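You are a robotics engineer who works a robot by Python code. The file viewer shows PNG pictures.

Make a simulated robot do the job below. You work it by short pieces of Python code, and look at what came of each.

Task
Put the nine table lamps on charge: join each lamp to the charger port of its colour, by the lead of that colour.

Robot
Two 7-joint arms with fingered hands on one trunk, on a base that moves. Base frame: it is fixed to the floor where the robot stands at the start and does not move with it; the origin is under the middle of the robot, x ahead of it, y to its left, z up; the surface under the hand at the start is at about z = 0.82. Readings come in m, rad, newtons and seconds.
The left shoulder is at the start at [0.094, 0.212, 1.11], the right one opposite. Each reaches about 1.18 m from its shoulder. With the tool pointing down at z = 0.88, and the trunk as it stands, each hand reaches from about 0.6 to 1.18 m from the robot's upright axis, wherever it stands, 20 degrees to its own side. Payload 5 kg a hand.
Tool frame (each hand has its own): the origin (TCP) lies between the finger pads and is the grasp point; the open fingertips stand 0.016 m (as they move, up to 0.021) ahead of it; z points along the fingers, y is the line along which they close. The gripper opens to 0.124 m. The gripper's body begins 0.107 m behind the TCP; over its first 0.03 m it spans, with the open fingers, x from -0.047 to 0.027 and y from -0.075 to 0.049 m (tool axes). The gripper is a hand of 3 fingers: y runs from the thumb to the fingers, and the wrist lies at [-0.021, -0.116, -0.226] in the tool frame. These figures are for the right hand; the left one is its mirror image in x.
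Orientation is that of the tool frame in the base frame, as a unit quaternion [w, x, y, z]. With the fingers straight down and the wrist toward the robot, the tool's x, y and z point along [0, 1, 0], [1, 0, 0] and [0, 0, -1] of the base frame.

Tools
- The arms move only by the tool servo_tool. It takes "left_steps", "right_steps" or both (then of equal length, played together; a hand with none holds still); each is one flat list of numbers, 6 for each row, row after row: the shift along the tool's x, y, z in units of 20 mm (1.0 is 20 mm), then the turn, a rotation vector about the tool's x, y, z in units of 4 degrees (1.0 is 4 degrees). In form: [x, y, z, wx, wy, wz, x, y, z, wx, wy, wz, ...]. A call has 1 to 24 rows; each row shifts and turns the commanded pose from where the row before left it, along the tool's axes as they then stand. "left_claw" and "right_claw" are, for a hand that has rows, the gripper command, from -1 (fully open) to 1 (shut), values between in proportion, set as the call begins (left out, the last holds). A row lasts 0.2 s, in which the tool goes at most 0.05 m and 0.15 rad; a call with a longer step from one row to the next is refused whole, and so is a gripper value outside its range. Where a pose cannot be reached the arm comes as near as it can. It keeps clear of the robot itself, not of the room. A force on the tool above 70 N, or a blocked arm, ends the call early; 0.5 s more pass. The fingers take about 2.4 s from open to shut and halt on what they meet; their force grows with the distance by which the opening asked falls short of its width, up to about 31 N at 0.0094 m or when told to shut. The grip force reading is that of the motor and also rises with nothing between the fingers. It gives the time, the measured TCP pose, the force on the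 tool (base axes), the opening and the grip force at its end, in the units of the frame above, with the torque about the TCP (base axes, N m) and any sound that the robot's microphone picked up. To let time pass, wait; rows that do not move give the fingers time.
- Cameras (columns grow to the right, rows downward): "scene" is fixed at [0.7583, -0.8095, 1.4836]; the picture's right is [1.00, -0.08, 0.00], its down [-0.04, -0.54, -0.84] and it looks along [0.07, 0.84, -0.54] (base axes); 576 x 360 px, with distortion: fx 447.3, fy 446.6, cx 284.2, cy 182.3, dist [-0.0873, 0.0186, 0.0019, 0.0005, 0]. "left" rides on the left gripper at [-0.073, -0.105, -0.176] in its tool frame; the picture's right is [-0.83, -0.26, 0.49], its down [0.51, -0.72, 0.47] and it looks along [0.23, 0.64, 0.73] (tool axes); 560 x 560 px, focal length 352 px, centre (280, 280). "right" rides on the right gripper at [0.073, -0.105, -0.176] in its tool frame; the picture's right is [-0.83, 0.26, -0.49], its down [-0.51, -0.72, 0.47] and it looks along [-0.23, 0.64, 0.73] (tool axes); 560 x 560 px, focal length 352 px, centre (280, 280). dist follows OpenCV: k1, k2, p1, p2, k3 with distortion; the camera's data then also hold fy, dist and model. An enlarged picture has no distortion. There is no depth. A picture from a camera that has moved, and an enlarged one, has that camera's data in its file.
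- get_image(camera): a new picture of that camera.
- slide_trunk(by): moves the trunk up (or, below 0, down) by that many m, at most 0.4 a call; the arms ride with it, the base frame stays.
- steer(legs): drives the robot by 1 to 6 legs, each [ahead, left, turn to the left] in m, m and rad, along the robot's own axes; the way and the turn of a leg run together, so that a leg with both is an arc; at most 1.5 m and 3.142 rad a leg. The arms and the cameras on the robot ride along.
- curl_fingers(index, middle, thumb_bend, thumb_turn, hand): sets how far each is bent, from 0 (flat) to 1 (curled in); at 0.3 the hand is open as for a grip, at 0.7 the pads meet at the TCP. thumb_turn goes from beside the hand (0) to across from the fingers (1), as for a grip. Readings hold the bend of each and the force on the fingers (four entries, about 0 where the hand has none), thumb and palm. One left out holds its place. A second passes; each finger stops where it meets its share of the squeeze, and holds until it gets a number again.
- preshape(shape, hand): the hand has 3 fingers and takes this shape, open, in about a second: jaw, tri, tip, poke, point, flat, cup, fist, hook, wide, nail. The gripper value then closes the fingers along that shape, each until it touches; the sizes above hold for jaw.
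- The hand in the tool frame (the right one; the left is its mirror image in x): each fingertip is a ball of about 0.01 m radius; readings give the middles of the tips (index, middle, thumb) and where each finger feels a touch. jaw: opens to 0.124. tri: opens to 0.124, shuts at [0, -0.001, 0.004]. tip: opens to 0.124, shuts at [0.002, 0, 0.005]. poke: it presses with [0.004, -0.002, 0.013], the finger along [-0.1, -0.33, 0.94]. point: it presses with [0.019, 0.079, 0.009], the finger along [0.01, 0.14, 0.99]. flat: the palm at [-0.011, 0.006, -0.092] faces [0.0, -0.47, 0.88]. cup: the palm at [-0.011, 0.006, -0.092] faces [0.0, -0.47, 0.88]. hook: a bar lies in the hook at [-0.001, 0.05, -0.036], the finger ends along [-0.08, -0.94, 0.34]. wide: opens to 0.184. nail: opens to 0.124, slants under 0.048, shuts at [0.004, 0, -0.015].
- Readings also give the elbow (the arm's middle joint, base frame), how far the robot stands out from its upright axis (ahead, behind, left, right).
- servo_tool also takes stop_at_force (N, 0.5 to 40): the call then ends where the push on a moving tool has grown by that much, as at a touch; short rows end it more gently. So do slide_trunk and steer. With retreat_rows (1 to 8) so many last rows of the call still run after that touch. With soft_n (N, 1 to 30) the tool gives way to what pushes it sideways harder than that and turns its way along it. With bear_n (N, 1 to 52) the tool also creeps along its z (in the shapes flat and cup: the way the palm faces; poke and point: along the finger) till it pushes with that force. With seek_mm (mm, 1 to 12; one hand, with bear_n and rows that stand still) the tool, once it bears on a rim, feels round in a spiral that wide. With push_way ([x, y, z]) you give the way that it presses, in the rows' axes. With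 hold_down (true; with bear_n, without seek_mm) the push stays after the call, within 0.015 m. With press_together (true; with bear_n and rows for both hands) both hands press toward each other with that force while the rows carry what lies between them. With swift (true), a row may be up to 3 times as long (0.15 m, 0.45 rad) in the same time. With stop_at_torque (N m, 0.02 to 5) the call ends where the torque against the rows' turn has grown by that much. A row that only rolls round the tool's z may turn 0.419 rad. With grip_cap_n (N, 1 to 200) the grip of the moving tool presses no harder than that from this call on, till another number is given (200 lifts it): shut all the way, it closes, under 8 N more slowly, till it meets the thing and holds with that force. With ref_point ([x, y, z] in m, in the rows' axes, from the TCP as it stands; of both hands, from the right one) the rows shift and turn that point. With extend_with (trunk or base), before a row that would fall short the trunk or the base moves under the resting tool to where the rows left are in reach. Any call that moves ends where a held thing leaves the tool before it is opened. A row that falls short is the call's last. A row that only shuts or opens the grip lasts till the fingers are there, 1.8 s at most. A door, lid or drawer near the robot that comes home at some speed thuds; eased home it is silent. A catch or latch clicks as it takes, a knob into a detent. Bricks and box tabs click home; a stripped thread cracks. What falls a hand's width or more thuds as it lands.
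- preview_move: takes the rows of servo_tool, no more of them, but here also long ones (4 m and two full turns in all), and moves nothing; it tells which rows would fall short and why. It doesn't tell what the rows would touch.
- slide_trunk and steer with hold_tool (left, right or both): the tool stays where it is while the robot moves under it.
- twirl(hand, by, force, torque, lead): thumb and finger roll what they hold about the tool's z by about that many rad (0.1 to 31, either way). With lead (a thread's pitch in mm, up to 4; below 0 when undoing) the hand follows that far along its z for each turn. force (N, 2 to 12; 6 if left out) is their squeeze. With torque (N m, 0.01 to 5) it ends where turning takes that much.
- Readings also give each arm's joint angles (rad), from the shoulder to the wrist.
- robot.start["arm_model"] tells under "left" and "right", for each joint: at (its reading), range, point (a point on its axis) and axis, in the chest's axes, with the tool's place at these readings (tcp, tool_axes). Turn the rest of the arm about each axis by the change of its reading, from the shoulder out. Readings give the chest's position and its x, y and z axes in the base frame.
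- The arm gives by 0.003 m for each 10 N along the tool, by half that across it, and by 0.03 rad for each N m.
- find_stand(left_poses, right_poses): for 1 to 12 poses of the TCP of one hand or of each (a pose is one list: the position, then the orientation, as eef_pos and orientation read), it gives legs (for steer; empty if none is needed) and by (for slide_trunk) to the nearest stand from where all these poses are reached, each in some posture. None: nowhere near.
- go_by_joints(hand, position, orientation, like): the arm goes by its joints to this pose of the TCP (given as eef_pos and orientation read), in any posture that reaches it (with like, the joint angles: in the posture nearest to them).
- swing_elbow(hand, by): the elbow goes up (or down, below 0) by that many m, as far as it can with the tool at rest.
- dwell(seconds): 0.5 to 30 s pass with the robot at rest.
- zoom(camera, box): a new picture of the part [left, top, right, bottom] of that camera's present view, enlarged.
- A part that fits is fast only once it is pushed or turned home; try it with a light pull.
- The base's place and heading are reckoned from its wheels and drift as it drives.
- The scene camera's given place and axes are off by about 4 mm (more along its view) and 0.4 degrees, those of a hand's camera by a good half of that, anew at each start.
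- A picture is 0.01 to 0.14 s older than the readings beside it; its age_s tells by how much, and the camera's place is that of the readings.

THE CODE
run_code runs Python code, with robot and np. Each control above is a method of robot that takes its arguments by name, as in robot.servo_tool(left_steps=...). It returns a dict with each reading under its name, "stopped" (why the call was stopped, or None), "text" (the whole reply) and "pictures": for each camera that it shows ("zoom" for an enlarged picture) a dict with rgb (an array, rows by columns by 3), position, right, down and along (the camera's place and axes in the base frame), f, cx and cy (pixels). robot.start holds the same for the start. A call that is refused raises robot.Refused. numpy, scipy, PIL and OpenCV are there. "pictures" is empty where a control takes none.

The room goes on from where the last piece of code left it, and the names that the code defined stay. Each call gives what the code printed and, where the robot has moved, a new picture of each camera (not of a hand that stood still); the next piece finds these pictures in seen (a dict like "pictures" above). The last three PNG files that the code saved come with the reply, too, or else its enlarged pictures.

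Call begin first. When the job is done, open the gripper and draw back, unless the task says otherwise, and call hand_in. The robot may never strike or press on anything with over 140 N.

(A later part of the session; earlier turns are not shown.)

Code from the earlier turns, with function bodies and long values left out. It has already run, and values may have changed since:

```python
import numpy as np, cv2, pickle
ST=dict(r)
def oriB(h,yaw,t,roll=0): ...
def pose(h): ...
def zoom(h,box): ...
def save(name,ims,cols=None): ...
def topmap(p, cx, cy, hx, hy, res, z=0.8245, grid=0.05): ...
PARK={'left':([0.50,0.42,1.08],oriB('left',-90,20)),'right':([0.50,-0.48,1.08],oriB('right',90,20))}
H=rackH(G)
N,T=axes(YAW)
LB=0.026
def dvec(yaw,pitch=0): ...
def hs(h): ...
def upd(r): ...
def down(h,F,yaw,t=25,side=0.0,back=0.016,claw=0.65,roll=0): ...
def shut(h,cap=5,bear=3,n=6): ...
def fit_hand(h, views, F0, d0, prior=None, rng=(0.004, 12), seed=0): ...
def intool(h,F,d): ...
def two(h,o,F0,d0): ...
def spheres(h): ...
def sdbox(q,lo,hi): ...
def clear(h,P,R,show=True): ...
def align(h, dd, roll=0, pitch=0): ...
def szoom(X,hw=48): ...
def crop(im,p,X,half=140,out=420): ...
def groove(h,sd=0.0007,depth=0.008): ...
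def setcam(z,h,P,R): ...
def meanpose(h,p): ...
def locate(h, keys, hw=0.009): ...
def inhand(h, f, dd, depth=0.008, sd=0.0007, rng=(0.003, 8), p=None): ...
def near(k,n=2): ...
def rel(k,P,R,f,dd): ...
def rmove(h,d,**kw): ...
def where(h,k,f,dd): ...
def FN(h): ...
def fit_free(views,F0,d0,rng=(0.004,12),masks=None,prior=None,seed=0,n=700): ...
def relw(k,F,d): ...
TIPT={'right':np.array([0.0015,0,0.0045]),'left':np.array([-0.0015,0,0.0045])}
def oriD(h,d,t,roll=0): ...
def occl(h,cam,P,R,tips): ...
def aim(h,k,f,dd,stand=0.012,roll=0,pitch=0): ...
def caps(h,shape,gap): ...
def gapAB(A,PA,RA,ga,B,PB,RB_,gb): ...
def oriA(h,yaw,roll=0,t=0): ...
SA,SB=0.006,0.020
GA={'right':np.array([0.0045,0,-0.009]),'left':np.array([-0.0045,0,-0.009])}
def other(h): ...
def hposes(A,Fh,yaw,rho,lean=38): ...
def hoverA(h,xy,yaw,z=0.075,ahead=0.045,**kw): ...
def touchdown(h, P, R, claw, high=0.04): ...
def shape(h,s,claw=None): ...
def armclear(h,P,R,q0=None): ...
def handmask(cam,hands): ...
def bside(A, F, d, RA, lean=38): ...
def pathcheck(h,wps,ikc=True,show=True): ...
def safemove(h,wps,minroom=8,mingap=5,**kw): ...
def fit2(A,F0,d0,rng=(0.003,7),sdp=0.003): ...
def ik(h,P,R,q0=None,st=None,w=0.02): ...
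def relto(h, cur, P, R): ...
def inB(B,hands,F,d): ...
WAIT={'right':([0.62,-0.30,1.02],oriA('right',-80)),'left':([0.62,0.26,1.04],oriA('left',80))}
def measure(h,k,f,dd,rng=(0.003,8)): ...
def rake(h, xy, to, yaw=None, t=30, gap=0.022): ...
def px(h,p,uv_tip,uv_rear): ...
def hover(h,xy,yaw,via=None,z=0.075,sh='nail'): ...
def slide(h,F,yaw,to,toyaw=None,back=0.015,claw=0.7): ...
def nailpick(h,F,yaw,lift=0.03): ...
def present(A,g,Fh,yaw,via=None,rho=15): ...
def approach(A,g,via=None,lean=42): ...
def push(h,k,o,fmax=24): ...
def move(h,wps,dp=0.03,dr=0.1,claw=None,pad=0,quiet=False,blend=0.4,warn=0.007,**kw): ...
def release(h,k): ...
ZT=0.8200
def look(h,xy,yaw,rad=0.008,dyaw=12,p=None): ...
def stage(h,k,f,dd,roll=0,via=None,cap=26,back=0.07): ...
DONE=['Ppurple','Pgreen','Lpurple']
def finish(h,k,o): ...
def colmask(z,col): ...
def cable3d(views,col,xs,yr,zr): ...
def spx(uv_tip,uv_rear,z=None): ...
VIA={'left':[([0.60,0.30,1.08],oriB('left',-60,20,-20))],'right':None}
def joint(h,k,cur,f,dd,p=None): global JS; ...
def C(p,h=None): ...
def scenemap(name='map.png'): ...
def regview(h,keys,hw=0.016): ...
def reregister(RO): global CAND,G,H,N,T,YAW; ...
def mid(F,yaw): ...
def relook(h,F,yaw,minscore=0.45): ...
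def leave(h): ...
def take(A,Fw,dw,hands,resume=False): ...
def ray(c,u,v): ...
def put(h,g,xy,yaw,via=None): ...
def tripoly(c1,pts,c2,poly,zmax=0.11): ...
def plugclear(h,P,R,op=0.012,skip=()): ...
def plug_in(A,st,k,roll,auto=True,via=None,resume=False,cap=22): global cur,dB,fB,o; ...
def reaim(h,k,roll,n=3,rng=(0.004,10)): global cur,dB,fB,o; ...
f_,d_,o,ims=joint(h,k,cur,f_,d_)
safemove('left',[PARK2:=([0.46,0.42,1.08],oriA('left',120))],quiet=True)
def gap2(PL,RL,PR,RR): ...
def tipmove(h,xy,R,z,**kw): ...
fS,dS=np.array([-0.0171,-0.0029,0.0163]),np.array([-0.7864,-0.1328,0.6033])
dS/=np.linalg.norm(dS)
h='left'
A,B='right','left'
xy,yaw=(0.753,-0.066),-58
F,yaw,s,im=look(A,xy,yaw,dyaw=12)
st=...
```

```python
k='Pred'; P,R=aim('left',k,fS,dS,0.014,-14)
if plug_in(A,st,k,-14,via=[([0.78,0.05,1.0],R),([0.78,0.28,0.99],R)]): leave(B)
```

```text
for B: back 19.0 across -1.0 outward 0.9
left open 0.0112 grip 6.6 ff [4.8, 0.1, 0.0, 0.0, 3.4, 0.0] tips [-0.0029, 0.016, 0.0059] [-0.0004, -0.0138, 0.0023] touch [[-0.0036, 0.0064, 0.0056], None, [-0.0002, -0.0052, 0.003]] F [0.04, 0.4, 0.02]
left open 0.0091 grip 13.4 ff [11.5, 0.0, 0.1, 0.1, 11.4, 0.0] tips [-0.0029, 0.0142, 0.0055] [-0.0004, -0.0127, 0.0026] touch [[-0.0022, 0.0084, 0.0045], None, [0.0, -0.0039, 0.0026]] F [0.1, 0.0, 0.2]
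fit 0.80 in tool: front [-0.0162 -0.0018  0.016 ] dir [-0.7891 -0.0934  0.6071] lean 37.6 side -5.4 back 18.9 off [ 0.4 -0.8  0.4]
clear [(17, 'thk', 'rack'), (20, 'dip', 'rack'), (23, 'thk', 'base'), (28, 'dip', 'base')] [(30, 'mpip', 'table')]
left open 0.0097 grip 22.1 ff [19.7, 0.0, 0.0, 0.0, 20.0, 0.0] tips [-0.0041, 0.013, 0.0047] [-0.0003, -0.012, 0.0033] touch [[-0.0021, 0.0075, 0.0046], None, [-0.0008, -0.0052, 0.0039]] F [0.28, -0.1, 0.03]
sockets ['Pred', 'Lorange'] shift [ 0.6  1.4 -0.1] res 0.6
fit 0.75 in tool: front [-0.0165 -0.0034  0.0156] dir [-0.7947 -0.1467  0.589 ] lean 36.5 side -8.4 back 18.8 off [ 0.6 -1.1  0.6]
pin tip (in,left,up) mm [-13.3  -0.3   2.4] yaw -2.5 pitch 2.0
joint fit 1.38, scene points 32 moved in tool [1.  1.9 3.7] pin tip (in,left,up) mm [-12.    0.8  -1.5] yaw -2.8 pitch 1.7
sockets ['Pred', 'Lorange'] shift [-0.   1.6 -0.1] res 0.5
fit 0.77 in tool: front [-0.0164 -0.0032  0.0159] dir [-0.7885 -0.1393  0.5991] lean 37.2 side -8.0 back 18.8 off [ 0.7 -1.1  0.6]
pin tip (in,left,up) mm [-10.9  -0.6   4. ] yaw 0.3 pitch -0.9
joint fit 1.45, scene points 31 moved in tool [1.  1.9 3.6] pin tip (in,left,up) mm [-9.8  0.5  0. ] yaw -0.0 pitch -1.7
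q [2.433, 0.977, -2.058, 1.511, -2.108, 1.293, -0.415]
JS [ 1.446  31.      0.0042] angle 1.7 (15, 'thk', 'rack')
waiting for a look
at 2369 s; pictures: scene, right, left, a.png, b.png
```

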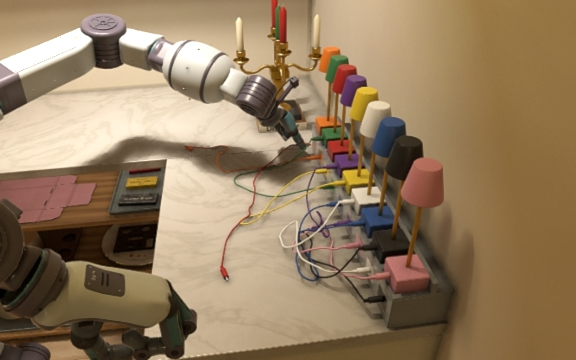

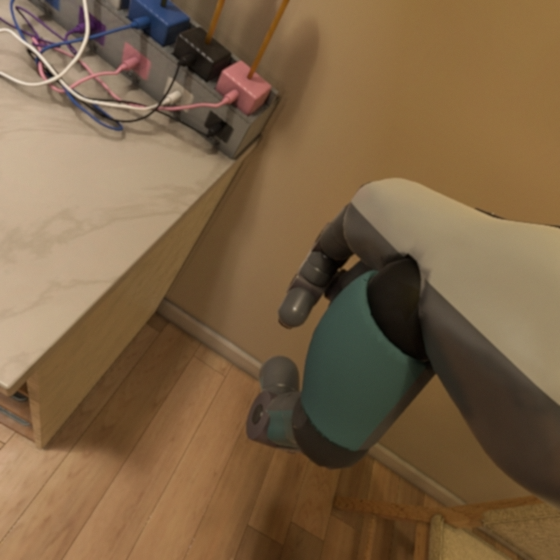

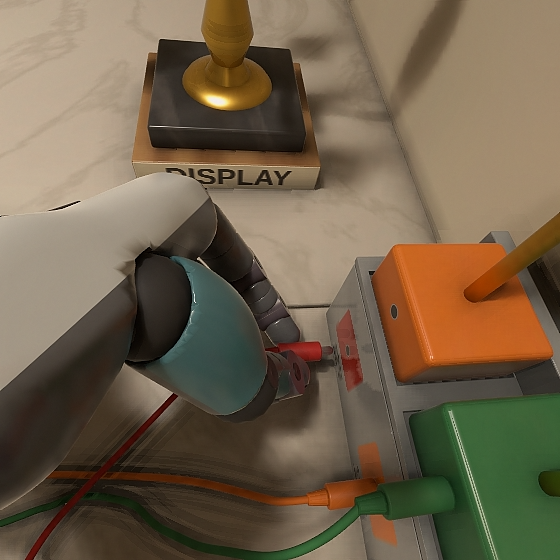

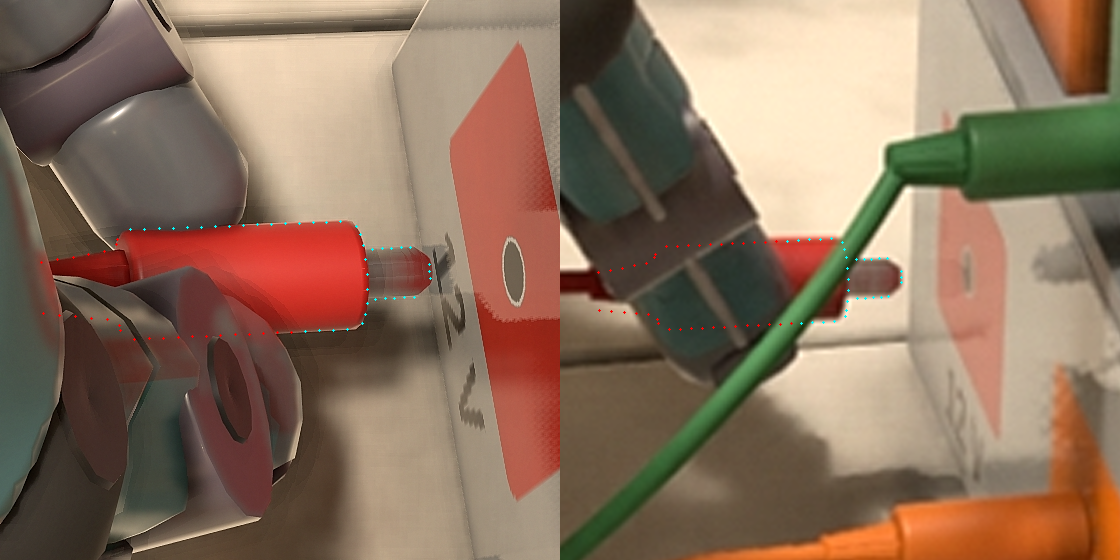

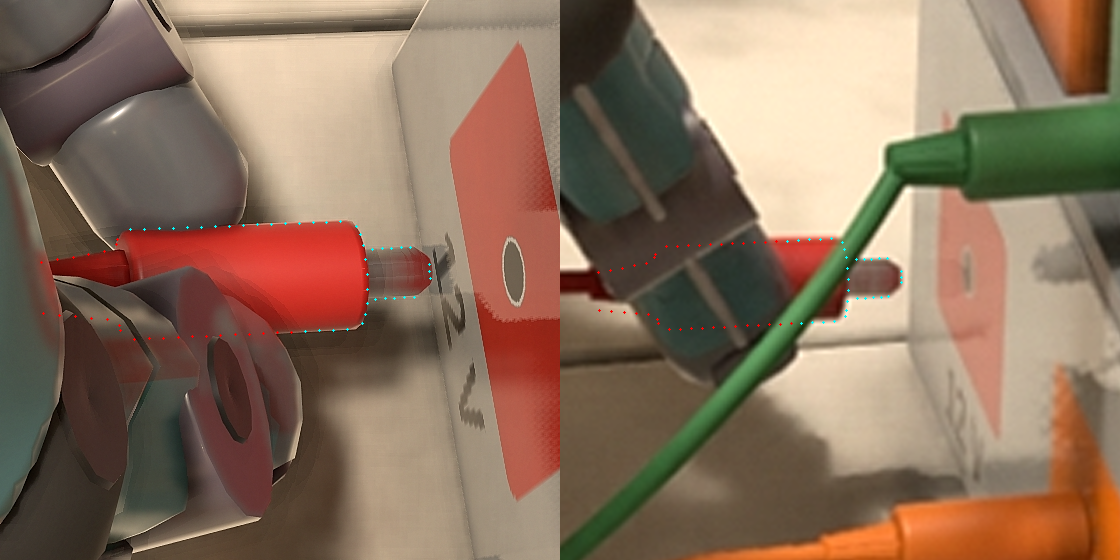

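```python
finish(B,k,o)
P=pose(B)[0]; safemove(B,[([0.74,P[1]-0.03,1.02],oriB('left',-35,25)),PARK['left']],quiet=True)
z=C(zoom('scene',[110,110,470,335])); save('map.png',topmap(z,0.74,0.12,0.28,0.42,0.0008))
```

```text
!! heard snap
['2.0:1.6(-0.8,0.3)', '0.9:2.4(-0.8,0.7)', '4.9:4.4(-1.1,1.2)', '4.9:6.4(-0.6,1.3)', '5.0:9.4(-0.9,-0.1)', '8.4:7.6(0.2,-0.0)', '9.8:9.6(-0.4,-0.2)', '11.2:13.8(0.4,-1.1)'] ['snap']
left open 0.0077 grip 22.2 ff [21.1, 0.0, 0.0, 0.0, 20.8, 0.1] tips [-0.0057, 0.0128, 0.0045] [0.0001, -0.0107, 0.0026] touch [[-0.004, 0.0063, 0.0058], None, [0.0009, -0.0038, 0.0042]] F [-13.84, -0.42, -1.08]
snap True
after easing [-0.4  0.   0.3]
at 2393 s; pictures: scene, left, a.png, map.png
```

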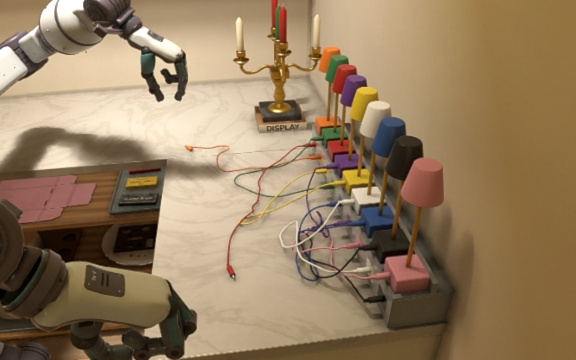

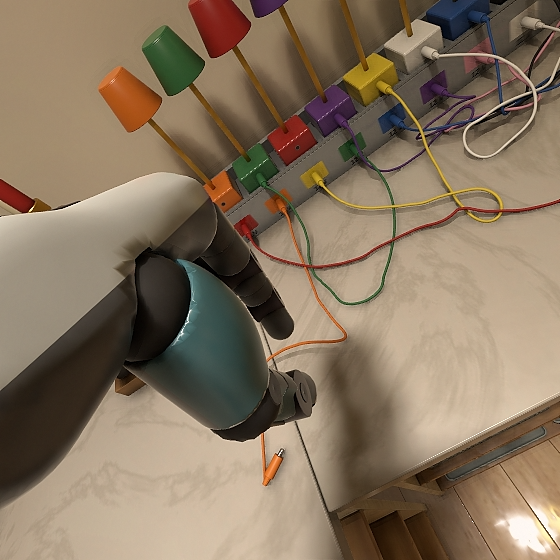

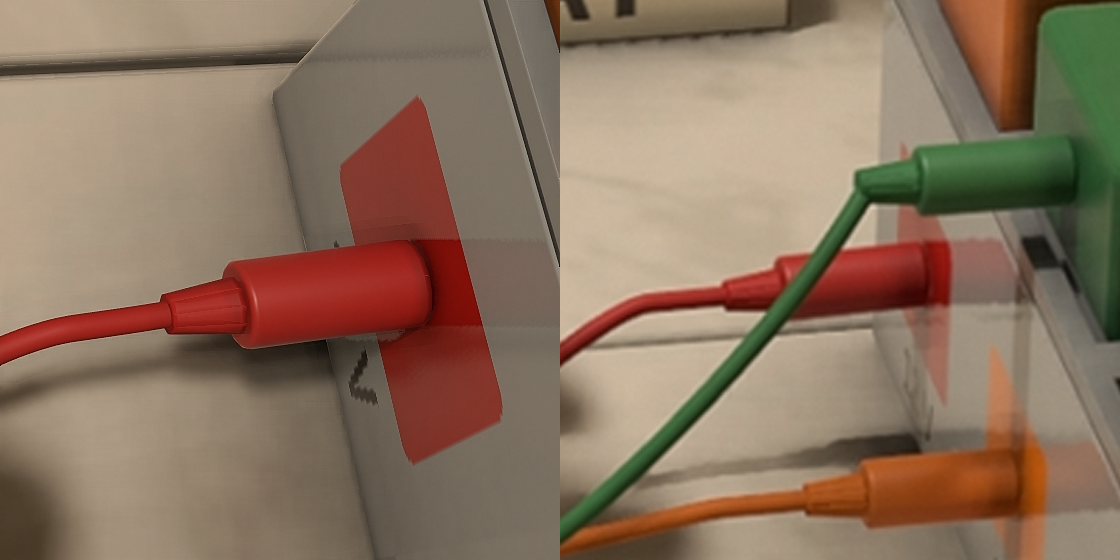

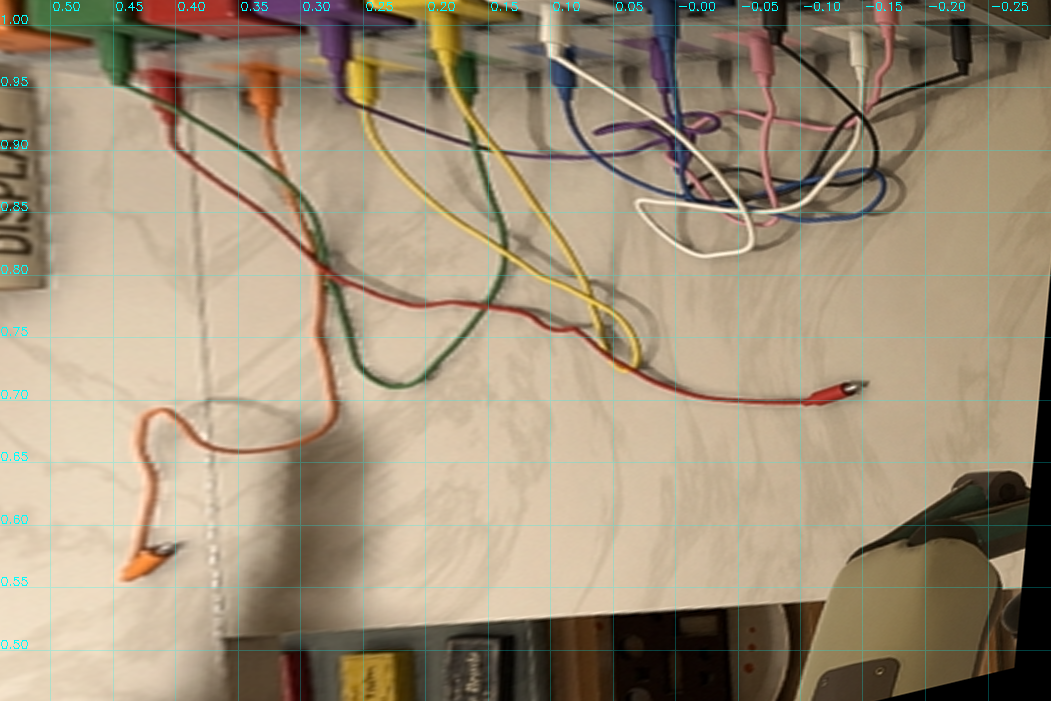

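```python
import inspect
r=robot.get_image(camera='scene')
from PIL import Image
Image.fromarray(r['pictures']['scene']['rgb']).resize((1152,720)).save('s.png')
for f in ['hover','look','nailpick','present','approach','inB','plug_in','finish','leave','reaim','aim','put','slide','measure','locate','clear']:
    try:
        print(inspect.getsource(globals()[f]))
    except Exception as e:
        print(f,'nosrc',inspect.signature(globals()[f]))
print(DONE)
print(VIA,WAIT,PARK)
```

```text
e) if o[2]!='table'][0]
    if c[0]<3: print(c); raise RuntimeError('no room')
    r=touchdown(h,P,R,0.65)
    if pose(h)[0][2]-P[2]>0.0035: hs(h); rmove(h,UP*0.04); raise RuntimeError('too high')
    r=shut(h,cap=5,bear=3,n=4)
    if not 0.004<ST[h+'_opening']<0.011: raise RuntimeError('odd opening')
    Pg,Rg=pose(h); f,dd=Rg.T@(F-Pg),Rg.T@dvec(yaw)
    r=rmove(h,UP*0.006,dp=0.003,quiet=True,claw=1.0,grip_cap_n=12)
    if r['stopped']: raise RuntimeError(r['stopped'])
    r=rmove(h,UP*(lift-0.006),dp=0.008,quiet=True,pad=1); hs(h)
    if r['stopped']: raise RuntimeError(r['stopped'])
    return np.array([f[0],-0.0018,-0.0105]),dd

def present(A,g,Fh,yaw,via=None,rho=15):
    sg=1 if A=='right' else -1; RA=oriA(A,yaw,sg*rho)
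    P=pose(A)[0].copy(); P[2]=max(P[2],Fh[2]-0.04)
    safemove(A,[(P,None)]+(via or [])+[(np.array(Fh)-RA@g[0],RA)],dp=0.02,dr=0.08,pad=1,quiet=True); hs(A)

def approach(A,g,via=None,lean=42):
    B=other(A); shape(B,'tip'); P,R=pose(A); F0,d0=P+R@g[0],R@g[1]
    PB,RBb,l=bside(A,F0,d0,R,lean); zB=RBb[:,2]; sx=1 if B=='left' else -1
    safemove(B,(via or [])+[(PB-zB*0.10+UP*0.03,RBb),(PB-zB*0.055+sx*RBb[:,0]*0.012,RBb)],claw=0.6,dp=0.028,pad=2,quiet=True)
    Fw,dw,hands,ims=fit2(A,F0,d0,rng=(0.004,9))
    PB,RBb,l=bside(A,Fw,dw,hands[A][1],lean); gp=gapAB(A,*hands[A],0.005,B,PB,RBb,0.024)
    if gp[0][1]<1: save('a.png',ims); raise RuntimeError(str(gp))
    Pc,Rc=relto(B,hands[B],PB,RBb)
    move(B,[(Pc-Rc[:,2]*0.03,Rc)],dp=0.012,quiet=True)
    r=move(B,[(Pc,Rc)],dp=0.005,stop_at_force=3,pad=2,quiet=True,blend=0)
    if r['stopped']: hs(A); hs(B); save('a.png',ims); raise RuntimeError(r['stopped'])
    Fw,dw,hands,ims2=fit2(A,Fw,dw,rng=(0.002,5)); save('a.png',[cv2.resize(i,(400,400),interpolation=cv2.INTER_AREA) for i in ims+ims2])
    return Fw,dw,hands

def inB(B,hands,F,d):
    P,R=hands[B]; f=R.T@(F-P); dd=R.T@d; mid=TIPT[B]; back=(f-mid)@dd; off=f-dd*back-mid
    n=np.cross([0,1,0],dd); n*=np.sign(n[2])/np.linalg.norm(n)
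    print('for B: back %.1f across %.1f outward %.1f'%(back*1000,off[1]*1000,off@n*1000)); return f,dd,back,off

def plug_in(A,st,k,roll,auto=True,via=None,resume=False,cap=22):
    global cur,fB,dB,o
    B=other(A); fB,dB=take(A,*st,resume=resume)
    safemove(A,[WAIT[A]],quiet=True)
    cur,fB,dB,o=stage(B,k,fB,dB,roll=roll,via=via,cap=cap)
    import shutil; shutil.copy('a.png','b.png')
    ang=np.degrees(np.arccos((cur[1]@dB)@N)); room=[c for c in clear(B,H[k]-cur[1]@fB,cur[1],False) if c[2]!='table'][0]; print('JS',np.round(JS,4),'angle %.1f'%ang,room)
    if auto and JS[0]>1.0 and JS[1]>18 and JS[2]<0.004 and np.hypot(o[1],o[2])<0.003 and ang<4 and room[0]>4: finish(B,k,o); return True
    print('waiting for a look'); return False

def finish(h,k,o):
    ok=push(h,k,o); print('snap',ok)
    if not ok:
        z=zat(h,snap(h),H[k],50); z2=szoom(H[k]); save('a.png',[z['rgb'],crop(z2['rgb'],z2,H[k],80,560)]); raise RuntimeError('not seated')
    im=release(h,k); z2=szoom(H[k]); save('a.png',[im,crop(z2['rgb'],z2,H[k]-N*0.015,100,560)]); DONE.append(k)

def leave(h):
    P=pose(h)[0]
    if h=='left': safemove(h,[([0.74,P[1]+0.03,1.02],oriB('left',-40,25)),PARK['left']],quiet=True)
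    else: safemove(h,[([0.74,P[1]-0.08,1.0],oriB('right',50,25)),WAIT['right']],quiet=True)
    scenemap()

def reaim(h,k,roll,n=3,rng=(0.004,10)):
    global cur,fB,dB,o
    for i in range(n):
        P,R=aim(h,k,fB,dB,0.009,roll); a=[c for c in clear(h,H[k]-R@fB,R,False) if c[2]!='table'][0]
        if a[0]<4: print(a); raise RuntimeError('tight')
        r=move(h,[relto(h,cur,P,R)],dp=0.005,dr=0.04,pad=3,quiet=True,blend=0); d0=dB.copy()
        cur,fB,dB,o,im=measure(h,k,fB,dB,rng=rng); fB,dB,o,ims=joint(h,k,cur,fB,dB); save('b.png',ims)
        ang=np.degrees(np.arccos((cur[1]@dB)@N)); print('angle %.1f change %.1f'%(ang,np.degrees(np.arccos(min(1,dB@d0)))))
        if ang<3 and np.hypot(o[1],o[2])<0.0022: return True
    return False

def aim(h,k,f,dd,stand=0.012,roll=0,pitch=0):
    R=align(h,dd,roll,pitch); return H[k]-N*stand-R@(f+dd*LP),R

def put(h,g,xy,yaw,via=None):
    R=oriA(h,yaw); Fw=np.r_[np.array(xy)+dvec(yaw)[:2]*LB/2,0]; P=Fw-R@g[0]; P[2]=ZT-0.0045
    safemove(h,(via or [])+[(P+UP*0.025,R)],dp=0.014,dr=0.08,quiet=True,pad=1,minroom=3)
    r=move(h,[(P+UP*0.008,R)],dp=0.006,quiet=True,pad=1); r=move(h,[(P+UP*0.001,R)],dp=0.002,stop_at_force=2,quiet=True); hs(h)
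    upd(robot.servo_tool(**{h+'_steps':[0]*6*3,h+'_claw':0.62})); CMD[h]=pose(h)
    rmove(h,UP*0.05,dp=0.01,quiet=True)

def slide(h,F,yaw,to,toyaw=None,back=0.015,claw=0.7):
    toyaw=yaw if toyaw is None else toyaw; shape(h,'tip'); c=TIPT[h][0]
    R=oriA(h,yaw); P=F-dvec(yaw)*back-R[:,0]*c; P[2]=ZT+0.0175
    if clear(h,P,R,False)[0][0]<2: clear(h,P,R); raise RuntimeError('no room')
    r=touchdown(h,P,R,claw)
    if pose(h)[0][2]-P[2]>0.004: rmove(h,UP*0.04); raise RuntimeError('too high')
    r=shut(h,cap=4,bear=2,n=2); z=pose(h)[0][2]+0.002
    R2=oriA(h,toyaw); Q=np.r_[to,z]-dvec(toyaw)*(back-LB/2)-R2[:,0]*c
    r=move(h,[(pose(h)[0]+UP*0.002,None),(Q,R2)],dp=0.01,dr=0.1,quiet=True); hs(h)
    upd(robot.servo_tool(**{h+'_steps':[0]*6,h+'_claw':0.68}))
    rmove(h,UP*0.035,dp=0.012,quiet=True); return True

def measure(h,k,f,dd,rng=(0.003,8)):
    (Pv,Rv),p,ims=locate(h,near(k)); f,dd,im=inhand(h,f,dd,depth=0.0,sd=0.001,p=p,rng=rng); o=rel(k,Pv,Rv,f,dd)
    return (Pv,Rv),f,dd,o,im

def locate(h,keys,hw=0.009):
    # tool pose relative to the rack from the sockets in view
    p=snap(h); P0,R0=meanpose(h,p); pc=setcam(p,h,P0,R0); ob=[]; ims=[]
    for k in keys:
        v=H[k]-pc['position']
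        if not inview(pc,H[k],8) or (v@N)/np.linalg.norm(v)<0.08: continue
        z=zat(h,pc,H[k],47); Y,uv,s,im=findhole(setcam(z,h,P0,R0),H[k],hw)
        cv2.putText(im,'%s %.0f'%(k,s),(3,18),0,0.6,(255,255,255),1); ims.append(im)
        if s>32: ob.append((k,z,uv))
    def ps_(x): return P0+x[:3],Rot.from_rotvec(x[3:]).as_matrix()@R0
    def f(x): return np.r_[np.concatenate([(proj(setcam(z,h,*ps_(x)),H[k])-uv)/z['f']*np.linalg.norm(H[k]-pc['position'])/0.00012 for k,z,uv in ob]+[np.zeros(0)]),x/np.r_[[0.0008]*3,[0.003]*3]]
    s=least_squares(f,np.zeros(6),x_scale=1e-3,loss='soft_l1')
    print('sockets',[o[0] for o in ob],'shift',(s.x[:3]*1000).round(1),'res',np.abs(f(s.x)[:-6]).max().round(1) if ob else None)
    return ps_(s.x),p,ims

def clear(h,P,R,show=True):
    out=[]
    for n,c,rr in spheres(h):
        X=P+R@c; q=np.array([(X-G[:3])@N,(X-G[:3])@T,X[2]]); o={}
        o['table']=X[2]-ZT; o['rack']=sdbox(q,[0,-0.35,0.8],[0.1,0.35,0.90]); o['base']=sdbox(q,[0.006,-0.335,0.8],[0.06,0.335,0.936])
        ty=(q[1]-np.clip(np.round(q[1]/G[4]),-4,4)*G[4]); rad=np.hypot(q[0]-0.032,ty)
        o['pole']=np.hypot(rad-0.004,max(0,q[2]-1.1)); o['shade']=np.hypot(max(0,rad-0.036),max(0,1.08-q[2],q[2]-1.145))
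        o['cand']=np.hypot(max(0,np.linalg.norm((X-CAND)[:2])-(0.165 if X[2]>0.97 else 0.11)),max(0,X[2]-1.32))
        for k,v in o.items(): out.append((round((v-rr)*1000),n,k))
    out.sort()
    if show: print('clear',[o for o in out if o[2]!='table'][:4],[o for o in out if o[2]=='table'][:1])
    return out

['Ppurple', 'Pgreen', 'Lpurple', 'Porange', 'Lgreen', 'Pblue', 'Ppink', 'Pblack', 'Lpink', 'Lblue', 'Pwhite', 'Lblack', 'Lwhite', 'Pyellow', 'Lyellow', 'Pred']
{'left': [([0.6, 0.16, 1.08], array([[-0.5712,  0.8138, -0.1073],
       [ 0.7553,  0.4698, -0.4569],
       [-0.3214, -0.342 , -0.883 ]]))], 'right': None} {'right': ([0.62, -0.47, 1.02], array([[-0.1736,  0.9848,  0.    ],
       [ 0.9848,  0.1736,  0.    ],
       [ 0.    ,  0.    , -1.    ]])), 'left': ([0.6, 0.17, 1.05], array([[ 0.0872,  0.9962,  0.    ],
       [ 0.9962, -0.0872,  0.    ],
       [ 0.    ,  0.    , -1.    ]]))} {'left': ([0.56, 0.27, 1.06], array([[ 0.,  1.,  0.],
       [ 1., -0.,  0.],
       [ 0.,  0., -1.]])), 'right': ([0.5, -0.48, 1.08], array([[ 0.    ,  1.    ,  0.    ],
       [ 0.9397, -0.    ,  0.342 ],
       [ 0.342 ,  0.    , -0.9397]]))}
at 2393 s; pictures: s.png
```

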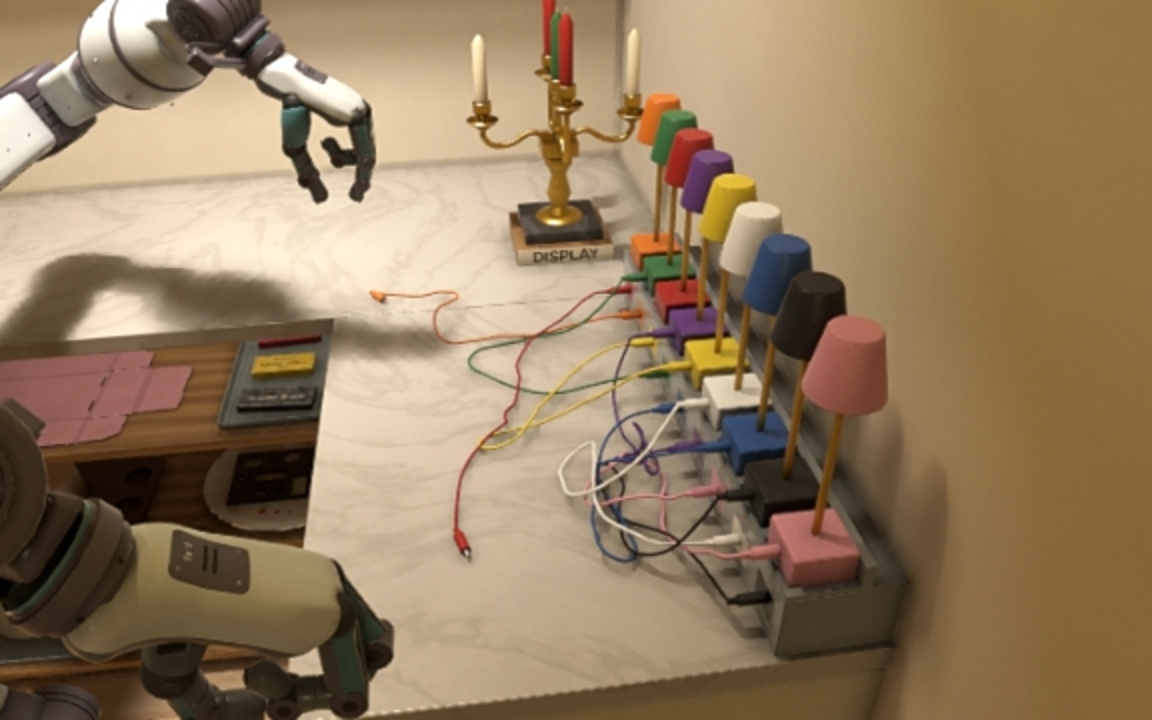

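```python
A,B='right','left'
xy=(0.704,-0.123); yaw=-72
hover(A,xy,yaw); F,yaw,s,im=look(A,xy,yaw,dyaw=12); save('c.png',im); print(F,yaw,s)
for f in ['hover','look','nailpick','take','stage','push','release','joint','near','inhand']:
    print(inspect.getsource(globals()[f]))
```

```text
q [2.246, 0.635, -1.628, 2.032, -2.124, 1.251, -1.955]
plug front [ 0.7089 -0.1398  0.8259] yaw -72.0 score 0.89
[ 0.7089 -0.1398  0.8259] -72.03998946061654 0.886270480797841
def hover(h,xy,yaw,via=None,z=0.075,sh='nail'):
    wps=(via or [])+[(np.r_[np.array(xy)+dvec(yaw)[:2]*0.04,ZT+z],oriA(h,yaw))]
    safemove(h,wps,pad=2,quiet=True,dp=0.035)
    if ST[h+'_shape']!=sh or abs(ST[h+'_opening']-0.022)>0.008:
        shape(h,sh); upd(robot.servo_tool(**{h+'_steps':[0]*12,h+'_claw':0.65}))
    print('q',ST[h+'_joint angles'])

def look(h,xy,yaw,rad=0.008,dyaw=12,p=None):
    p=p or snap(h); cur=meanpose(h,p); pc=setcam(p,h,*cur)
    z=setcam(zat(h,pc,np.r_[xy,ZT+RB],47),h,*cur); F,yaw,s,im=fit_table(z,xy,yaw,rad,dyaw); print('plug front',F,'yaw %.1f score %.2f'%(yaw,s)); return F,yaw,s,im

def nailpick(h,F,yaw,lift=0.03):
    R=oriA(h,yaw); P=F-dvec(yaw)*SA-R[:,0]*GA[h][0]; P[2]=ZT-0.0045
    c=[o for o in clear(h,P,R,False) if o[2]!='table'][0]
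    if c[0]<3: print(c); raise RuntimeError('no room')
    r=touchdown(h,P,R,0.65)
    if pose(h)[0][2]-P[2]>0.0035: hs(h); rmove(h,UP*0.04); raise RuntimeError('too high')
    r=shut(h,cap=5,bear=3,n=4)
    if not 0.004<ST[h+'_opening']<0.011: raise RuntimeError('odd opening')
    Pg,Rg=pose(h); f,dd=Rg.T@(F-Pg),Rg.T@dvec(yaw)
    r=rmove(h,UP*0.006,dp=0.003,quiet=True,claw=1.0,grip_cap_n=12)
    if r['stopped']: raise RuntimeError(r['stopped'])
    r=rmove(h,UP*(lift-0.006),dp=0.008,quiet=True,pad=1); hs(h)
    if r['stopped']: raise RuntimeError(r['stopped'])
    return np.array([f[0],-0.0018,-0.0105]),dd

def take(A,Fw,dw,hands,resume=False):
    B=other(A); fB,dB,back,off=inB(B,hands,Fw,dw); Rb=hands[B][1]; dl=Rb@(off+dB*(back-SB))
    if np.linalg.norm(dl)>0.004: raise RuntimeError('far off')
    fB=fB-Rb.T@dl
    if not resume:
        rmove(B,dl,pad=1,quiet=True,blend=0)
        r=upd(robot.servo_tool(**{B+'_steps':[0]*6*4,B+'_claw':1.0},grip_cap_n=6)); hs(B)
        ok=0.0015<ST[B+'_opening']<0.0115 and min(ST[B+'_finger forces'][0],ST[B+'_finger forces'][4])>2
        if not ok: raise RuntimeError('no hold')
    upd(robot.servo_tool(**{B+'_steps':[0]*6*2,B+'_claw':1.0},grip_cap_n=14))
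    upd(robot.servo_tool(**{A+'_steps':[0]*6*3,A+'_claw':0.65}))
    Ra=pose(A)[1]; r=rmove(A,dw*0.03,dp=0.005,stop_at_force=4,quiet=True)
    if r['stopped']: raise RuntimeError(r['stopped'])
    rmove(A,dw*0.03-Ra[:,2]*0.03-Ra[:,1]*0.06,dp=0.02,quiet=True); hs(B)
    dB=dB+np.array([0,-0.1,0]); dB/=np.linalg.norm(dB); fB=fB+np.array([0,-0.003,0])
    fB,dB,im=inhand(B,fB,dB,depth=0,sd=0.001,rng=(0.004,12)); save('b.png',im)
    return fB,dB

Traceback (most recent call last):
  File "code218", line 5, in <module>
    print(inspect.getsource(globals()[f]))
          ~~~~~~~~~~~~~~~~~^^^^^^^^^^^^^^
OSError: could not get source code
at 2396 s; pictures: scene, right, c.png
```

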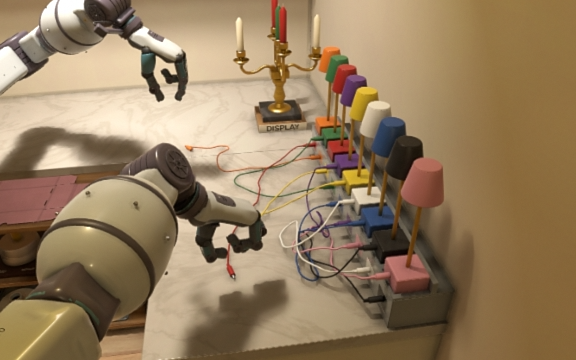

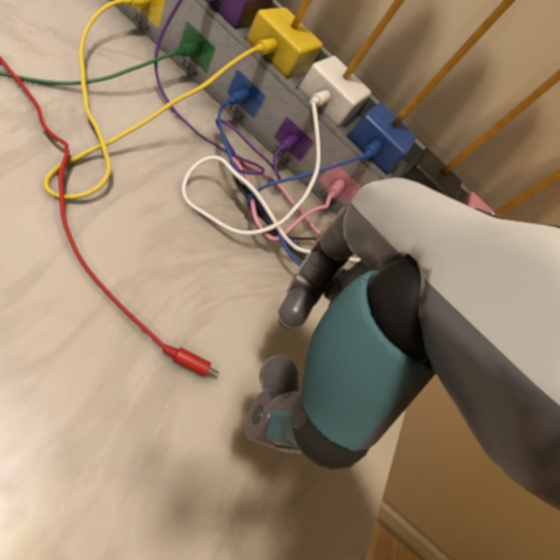

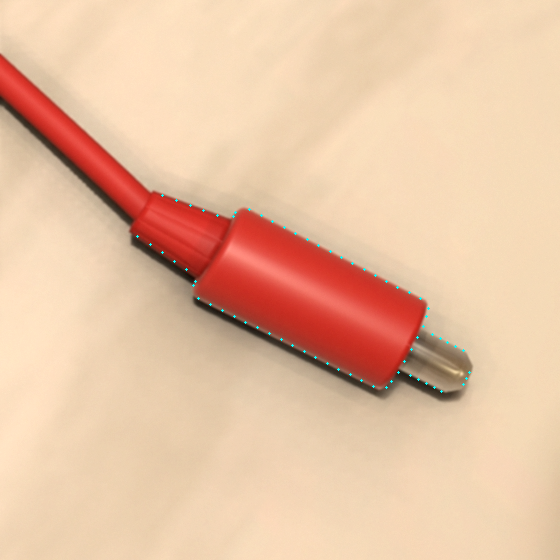

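```python
g=nailpick(A,F,yaw); present(A,g,[0.76,-0.05,0.935],-55)
st=approach(A,g,via=VIA[B]); inB(B,st[2],st[0],st[1])
```

```text
down: off plan [ 0.2 -0.2 -0.1] touch [[0.0101, 0.0146, -0.0049], None, None]
None [ 0.7097 -0.1388  0.8141]
right open 0.0067 grip 5.6 ff [6.0, 0.0, 0.0, 0.1, 4.5, 0.0] tips [0.0059, 0.0101, -0.0153] [0.0029, -0.0163, -0.0175] touch [[0.007, 0.0057, -0.0107], None, [0.0025, -0.0069, -0.0134]] F [0.42, -0.13, 3.1]
right open 0.0032 grip 11.8 ff [9.3, 0.1, 0.1, 0.1, 8.9, 0.0] tips [0.0063, 0.01, -0.0139] [0.0019, -0.0152, -0.0165] touch [[0.0049, 0.0048, -0.0117], None, [0.0033, -0.007, -0.0136]] F [-0.4, 0.3, 0.0]
right open 0.0027 grip 11.9 ff [9.7, 0.1, 0.0, 0.1, 9.6, 0.0] tips [0.0067, 0.0108, -0.0143] [0.0028, -0.0139, -0.0167] touch [[0.0061, 0.0045, -0.0118], None, [0.004, -0.0064, -0.0133]] F [-0.4, -0.6, -0.9]
two-view fit 1.71 shift in A axes [ 1.6 -1.2 -1.5] dir [-0.998 -0.055 -0.01 ]
two-view fit 1.63 shift in A axes [0.5 0.9 1.1] dir [-1.    -0.013 -0.002]
for B: back 19.1 across -1.4 outward 0.4
at 2416 s; pictures: scene, right, left, a.png
```

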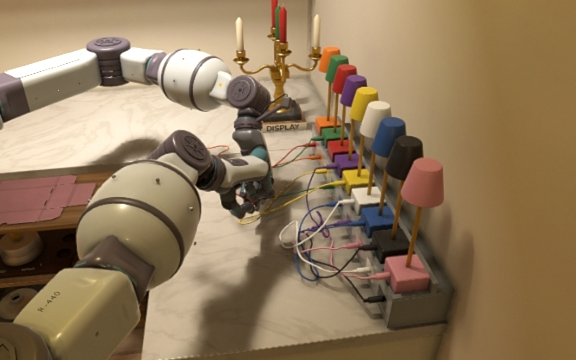

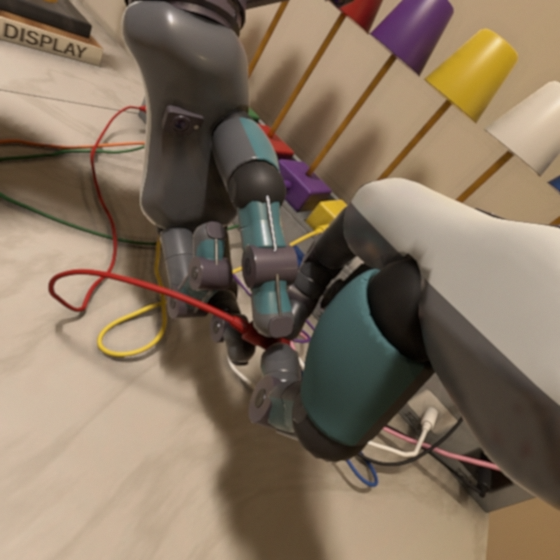

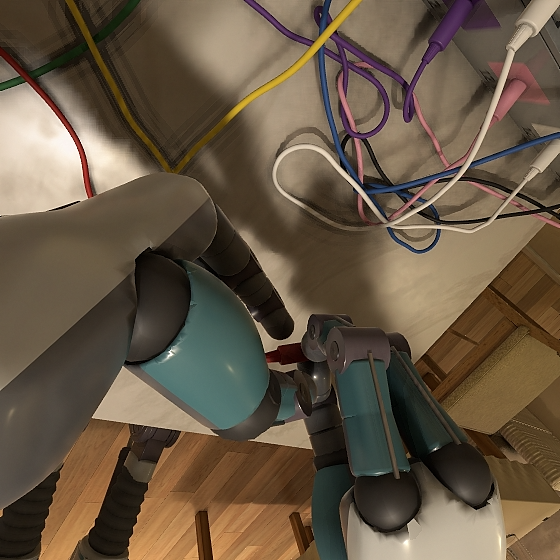

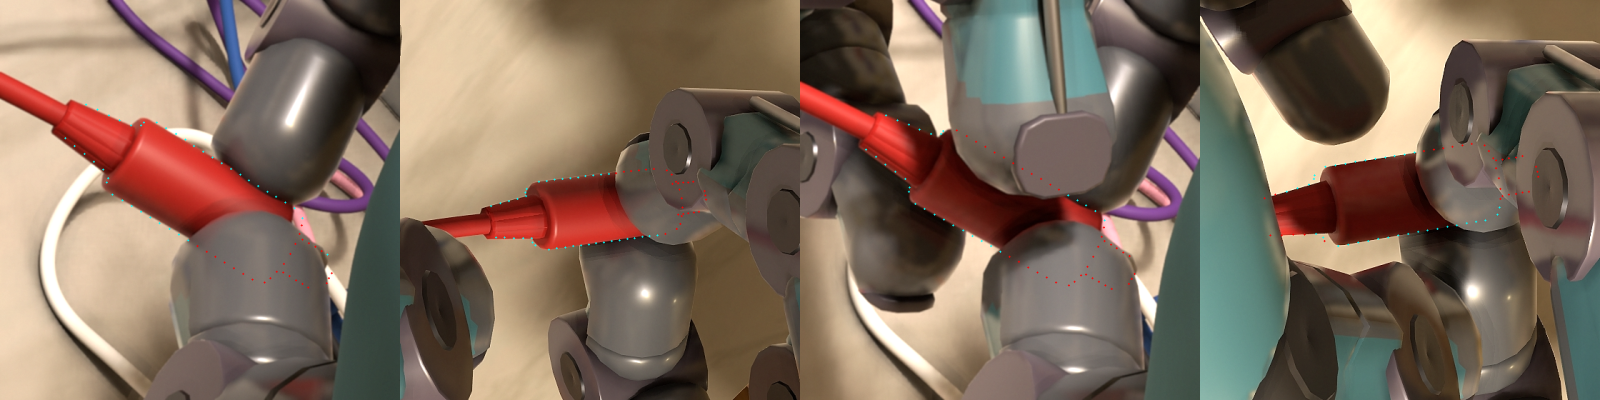

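```python
k='Lred'
P,R=aim('left',k,fS,dS,0.014,-15); print(P); clear('left',H[k]-R@fS,R)
via=[([0.78,0.03,0.985],R),([0.80,0.18,0.98],R)]
if plug_in(A,st,k,-15,via=via): leave(B)
```

```text
[0.9182 0.1995 0.9161]
clear [(19, 'thk', 'base'), (23, 'dip', 'base'), (27, 'dip', 'rack'), (29, 'cam', 'shade')] [(88, 'mpip', 'table')]
for B: back 19.1 across -1.4 outward 0.4
left open 0.0072 grip 5.8 ff [6.0, 0.1, 0.0, 0.0, 4.8, 0.0] tips [-0.0027, 0.0144, 0.0051] [-0.0005, -0.0137, 0.0033] touch [[-0.0031, 0.0079, 0.0044], None, [0.0, -0.0052, 0.0035]] F [0.18, 0.11, 0.15]
left open 0.0079 grip 13.9 ff [13.0, 0.0, 0.0, 0.0, 12.9, 0.0] tips [-0.0022, 0.0128, 0.0044] [-0.0004, -0.0131, 0.0031] touch [[-0.0024, 0.0062, 0.0048], None, [-0.001, -0.0057, 0.0027]] F [0.9, 0.4, 0.4]
fit 0.87 in tool: front [-0.0186 -0.0033  0.0167] dir [-0.8115 -0.1146  0.5729] lean 35.2 side -6.6 back 21.8 off [ 0.4 -0.6  0.4]
clear [(20, 'thk', 'base'), (23, 'dip', 'base'), (25, 'cam', 'shade'), (27, 'dip', 'rack')] [(89, 'mpip', 'table')]
left open 0.0064 grip 22.3 ff [20.0, 0.0, 0.0, 0.0, 19.9, 0.0] tips [-0.0029, 0.0119, 0.0048] [-0.0003, -0.0128, 0.0028] touch [[-0.0022, 0.0068, 0.0047], None, [-0.0011, -0.0062, 0.0045]] F [0.08, 0.01, -0.15]
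sockets ['Lorange', 'Lred'] shift [ 0.7  1.1 -0.1] res 0.2
fit 0.86 in tool: front [-0.0189 -0.0036  0.0166] dir [-0.8143 -0.1117  0.5697] lean 35.0 side -6.4 back 21.7 off [ 0.4 -0.7  0.4]
pin tip (in,left,up) mm [-12.7   2.1   0.9] yaw 0.4 pitch 0.3
joint fit 1.53, scene points 32 moved in tool [0.6 1.2 2.4] pin tip (in,left,up) mm [-12.    2.7  -1.8] yaw 0.2 pitch -0.6
sockets ['Lorange', 'Lred'] shift [0.1 1.2 0.5] res 0.1
fit 0.87 in tool: front [-0.019  -0.0037  0.0166] dir [-0.8118 -0.113   0.573 ] lean 35.2 side -6.5 back 21.4 off [ 0.3 -0.5  0.3]
pin tip (in,left,up) mm [-10.6  -1.2   2.5] yaw -0.1 pitch 1.0
joint fit 1.54, scene points 32 moved in tool [0.6 1.2 2.3] pin tip (in,left,up) mm [-9.8 -0.6 -0.1] yaw -0.4 pitch 0.1
q [2.482, 0.813, -2.016, 1.587, -2.028, 1.426, -0.295]
JS [ 1.5363 32.      0.0027] angle 0.4 (23, 'thk', 'base')
!! heard snap
['0.5:-0.3(-0.0,0.0)', '2.6:1.9(-0.3,0.1)', '4.2:3.3(0.4,-0.5)', '6.8:3.6(0.4,-0.7)', '7.8:6.9(0.4,-0.6)', '10.0:6.2(0.1,-0.6)', '10.9:6.7(0.1,-0.6)', '11.3:9.0(0.0,-1.4)', '12.4:13.2(0.1,-1.3)'] ['snap']
left open 0.0064 grip 22.3 ff [20.9, 0.0, 0.1, 0.0, 20.3, 0.0] tips [-0.0029, 0.0119, 0.0048] [0.0001, -0.0131, 0.0024] touch [[-0.0031, 0.0062, 0.005], None, [0.0009, -0.0058, 0.004]] F [-13.18, -0.71, -1.3]
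snap True
after easing [-2.2 -0.8 -0.9]
at 2461 s; pictures: scene, right, left, b.png, a.png, map.png
```

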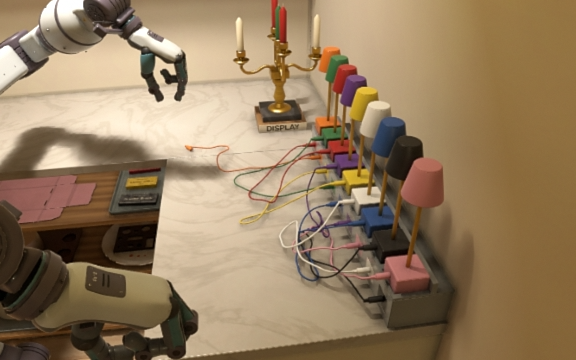

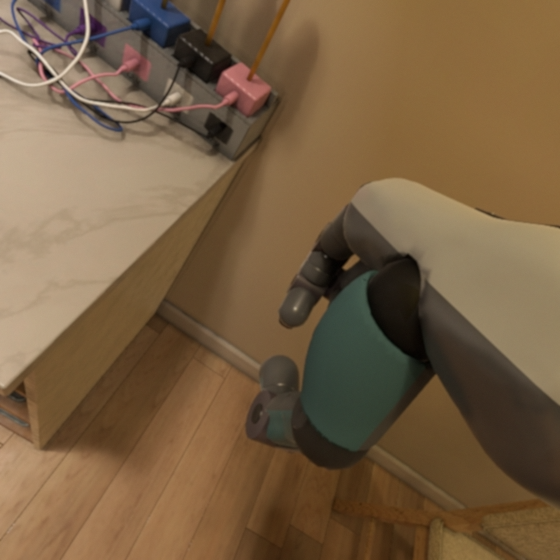

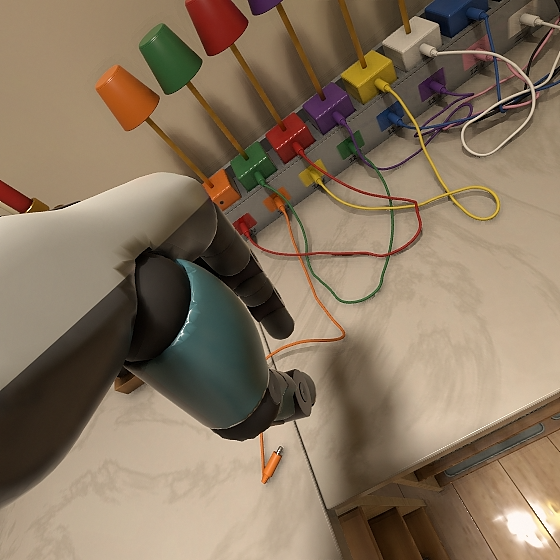

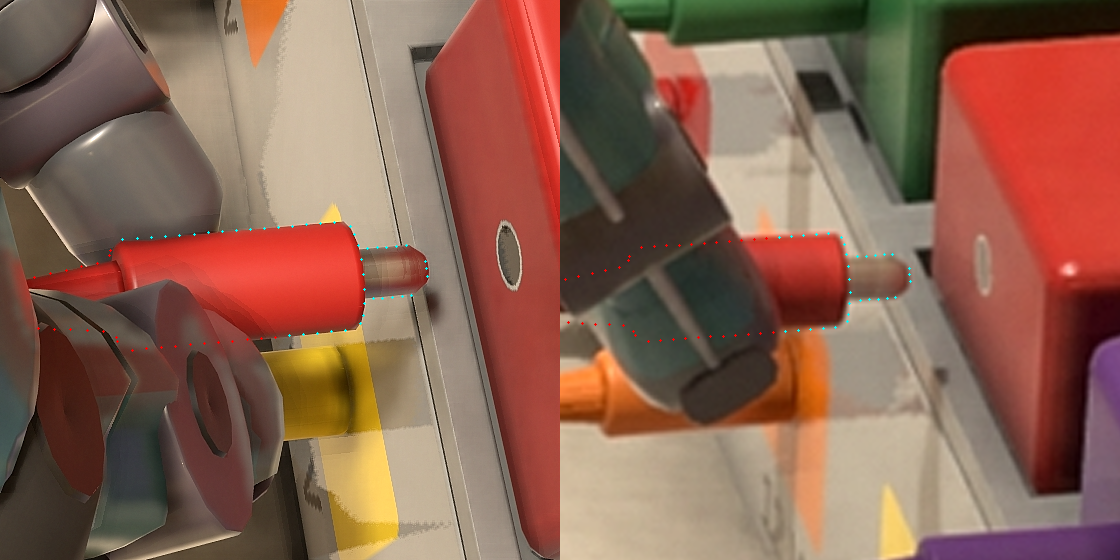

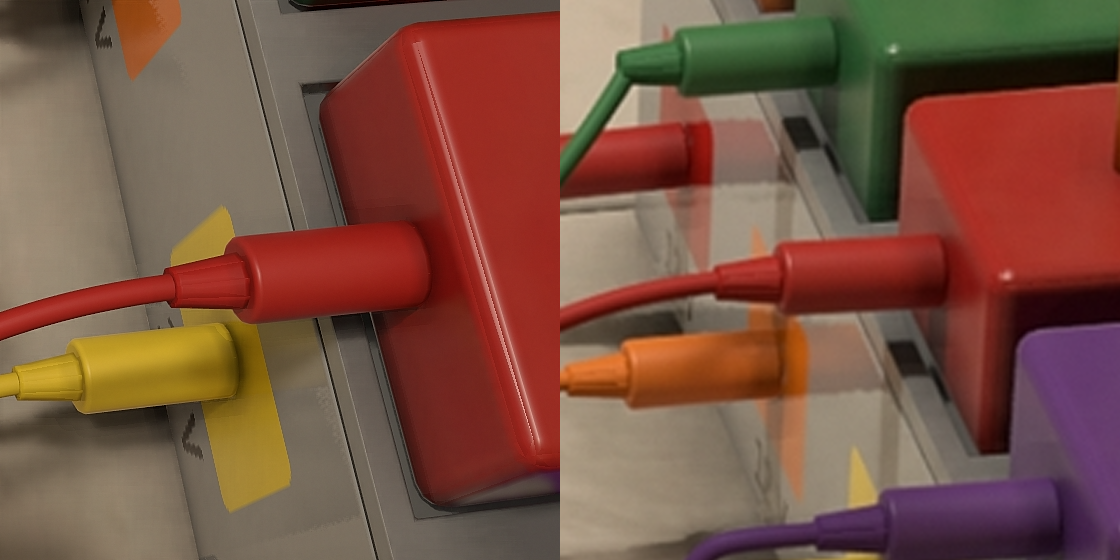

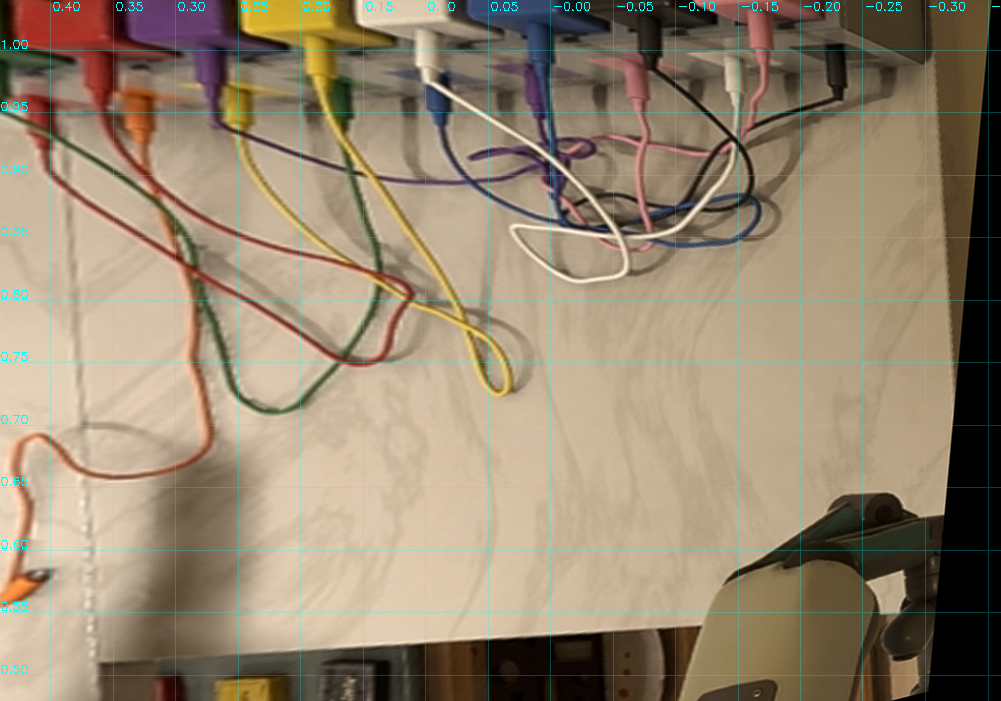

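```python
xy=(0.57,0.425)
hover('left',xy,125,z=0.085)
F,yaw,s,im=look('left',xy,-55,rad=0.012,dyaw=20); save('c.png',im); print(F,yaw,s,SA,LB,GA,TIPT)
```

```text
q [2.445, 1.833, -1.721, 2.129, -2.089, 1.302, -2.189]
plug front [0.5776 0.4087 0.8259] yaw -51.9 score 0.86
[0.5776 0.4087 0.8259] -51.889791403595126 0.8636613009067682 0.006 0.026 {'right': array([ 0.0045,  0.    , -0.009 ]), 'left': array([-0.0045,  0.    , -0.009 ])} {'right': array([0.0015, 0.    , 0.0045]), 'left': array([-0.0015,  0.    ,  0.0045])}
at 2467 s; pictures: scene, left, c.png
```

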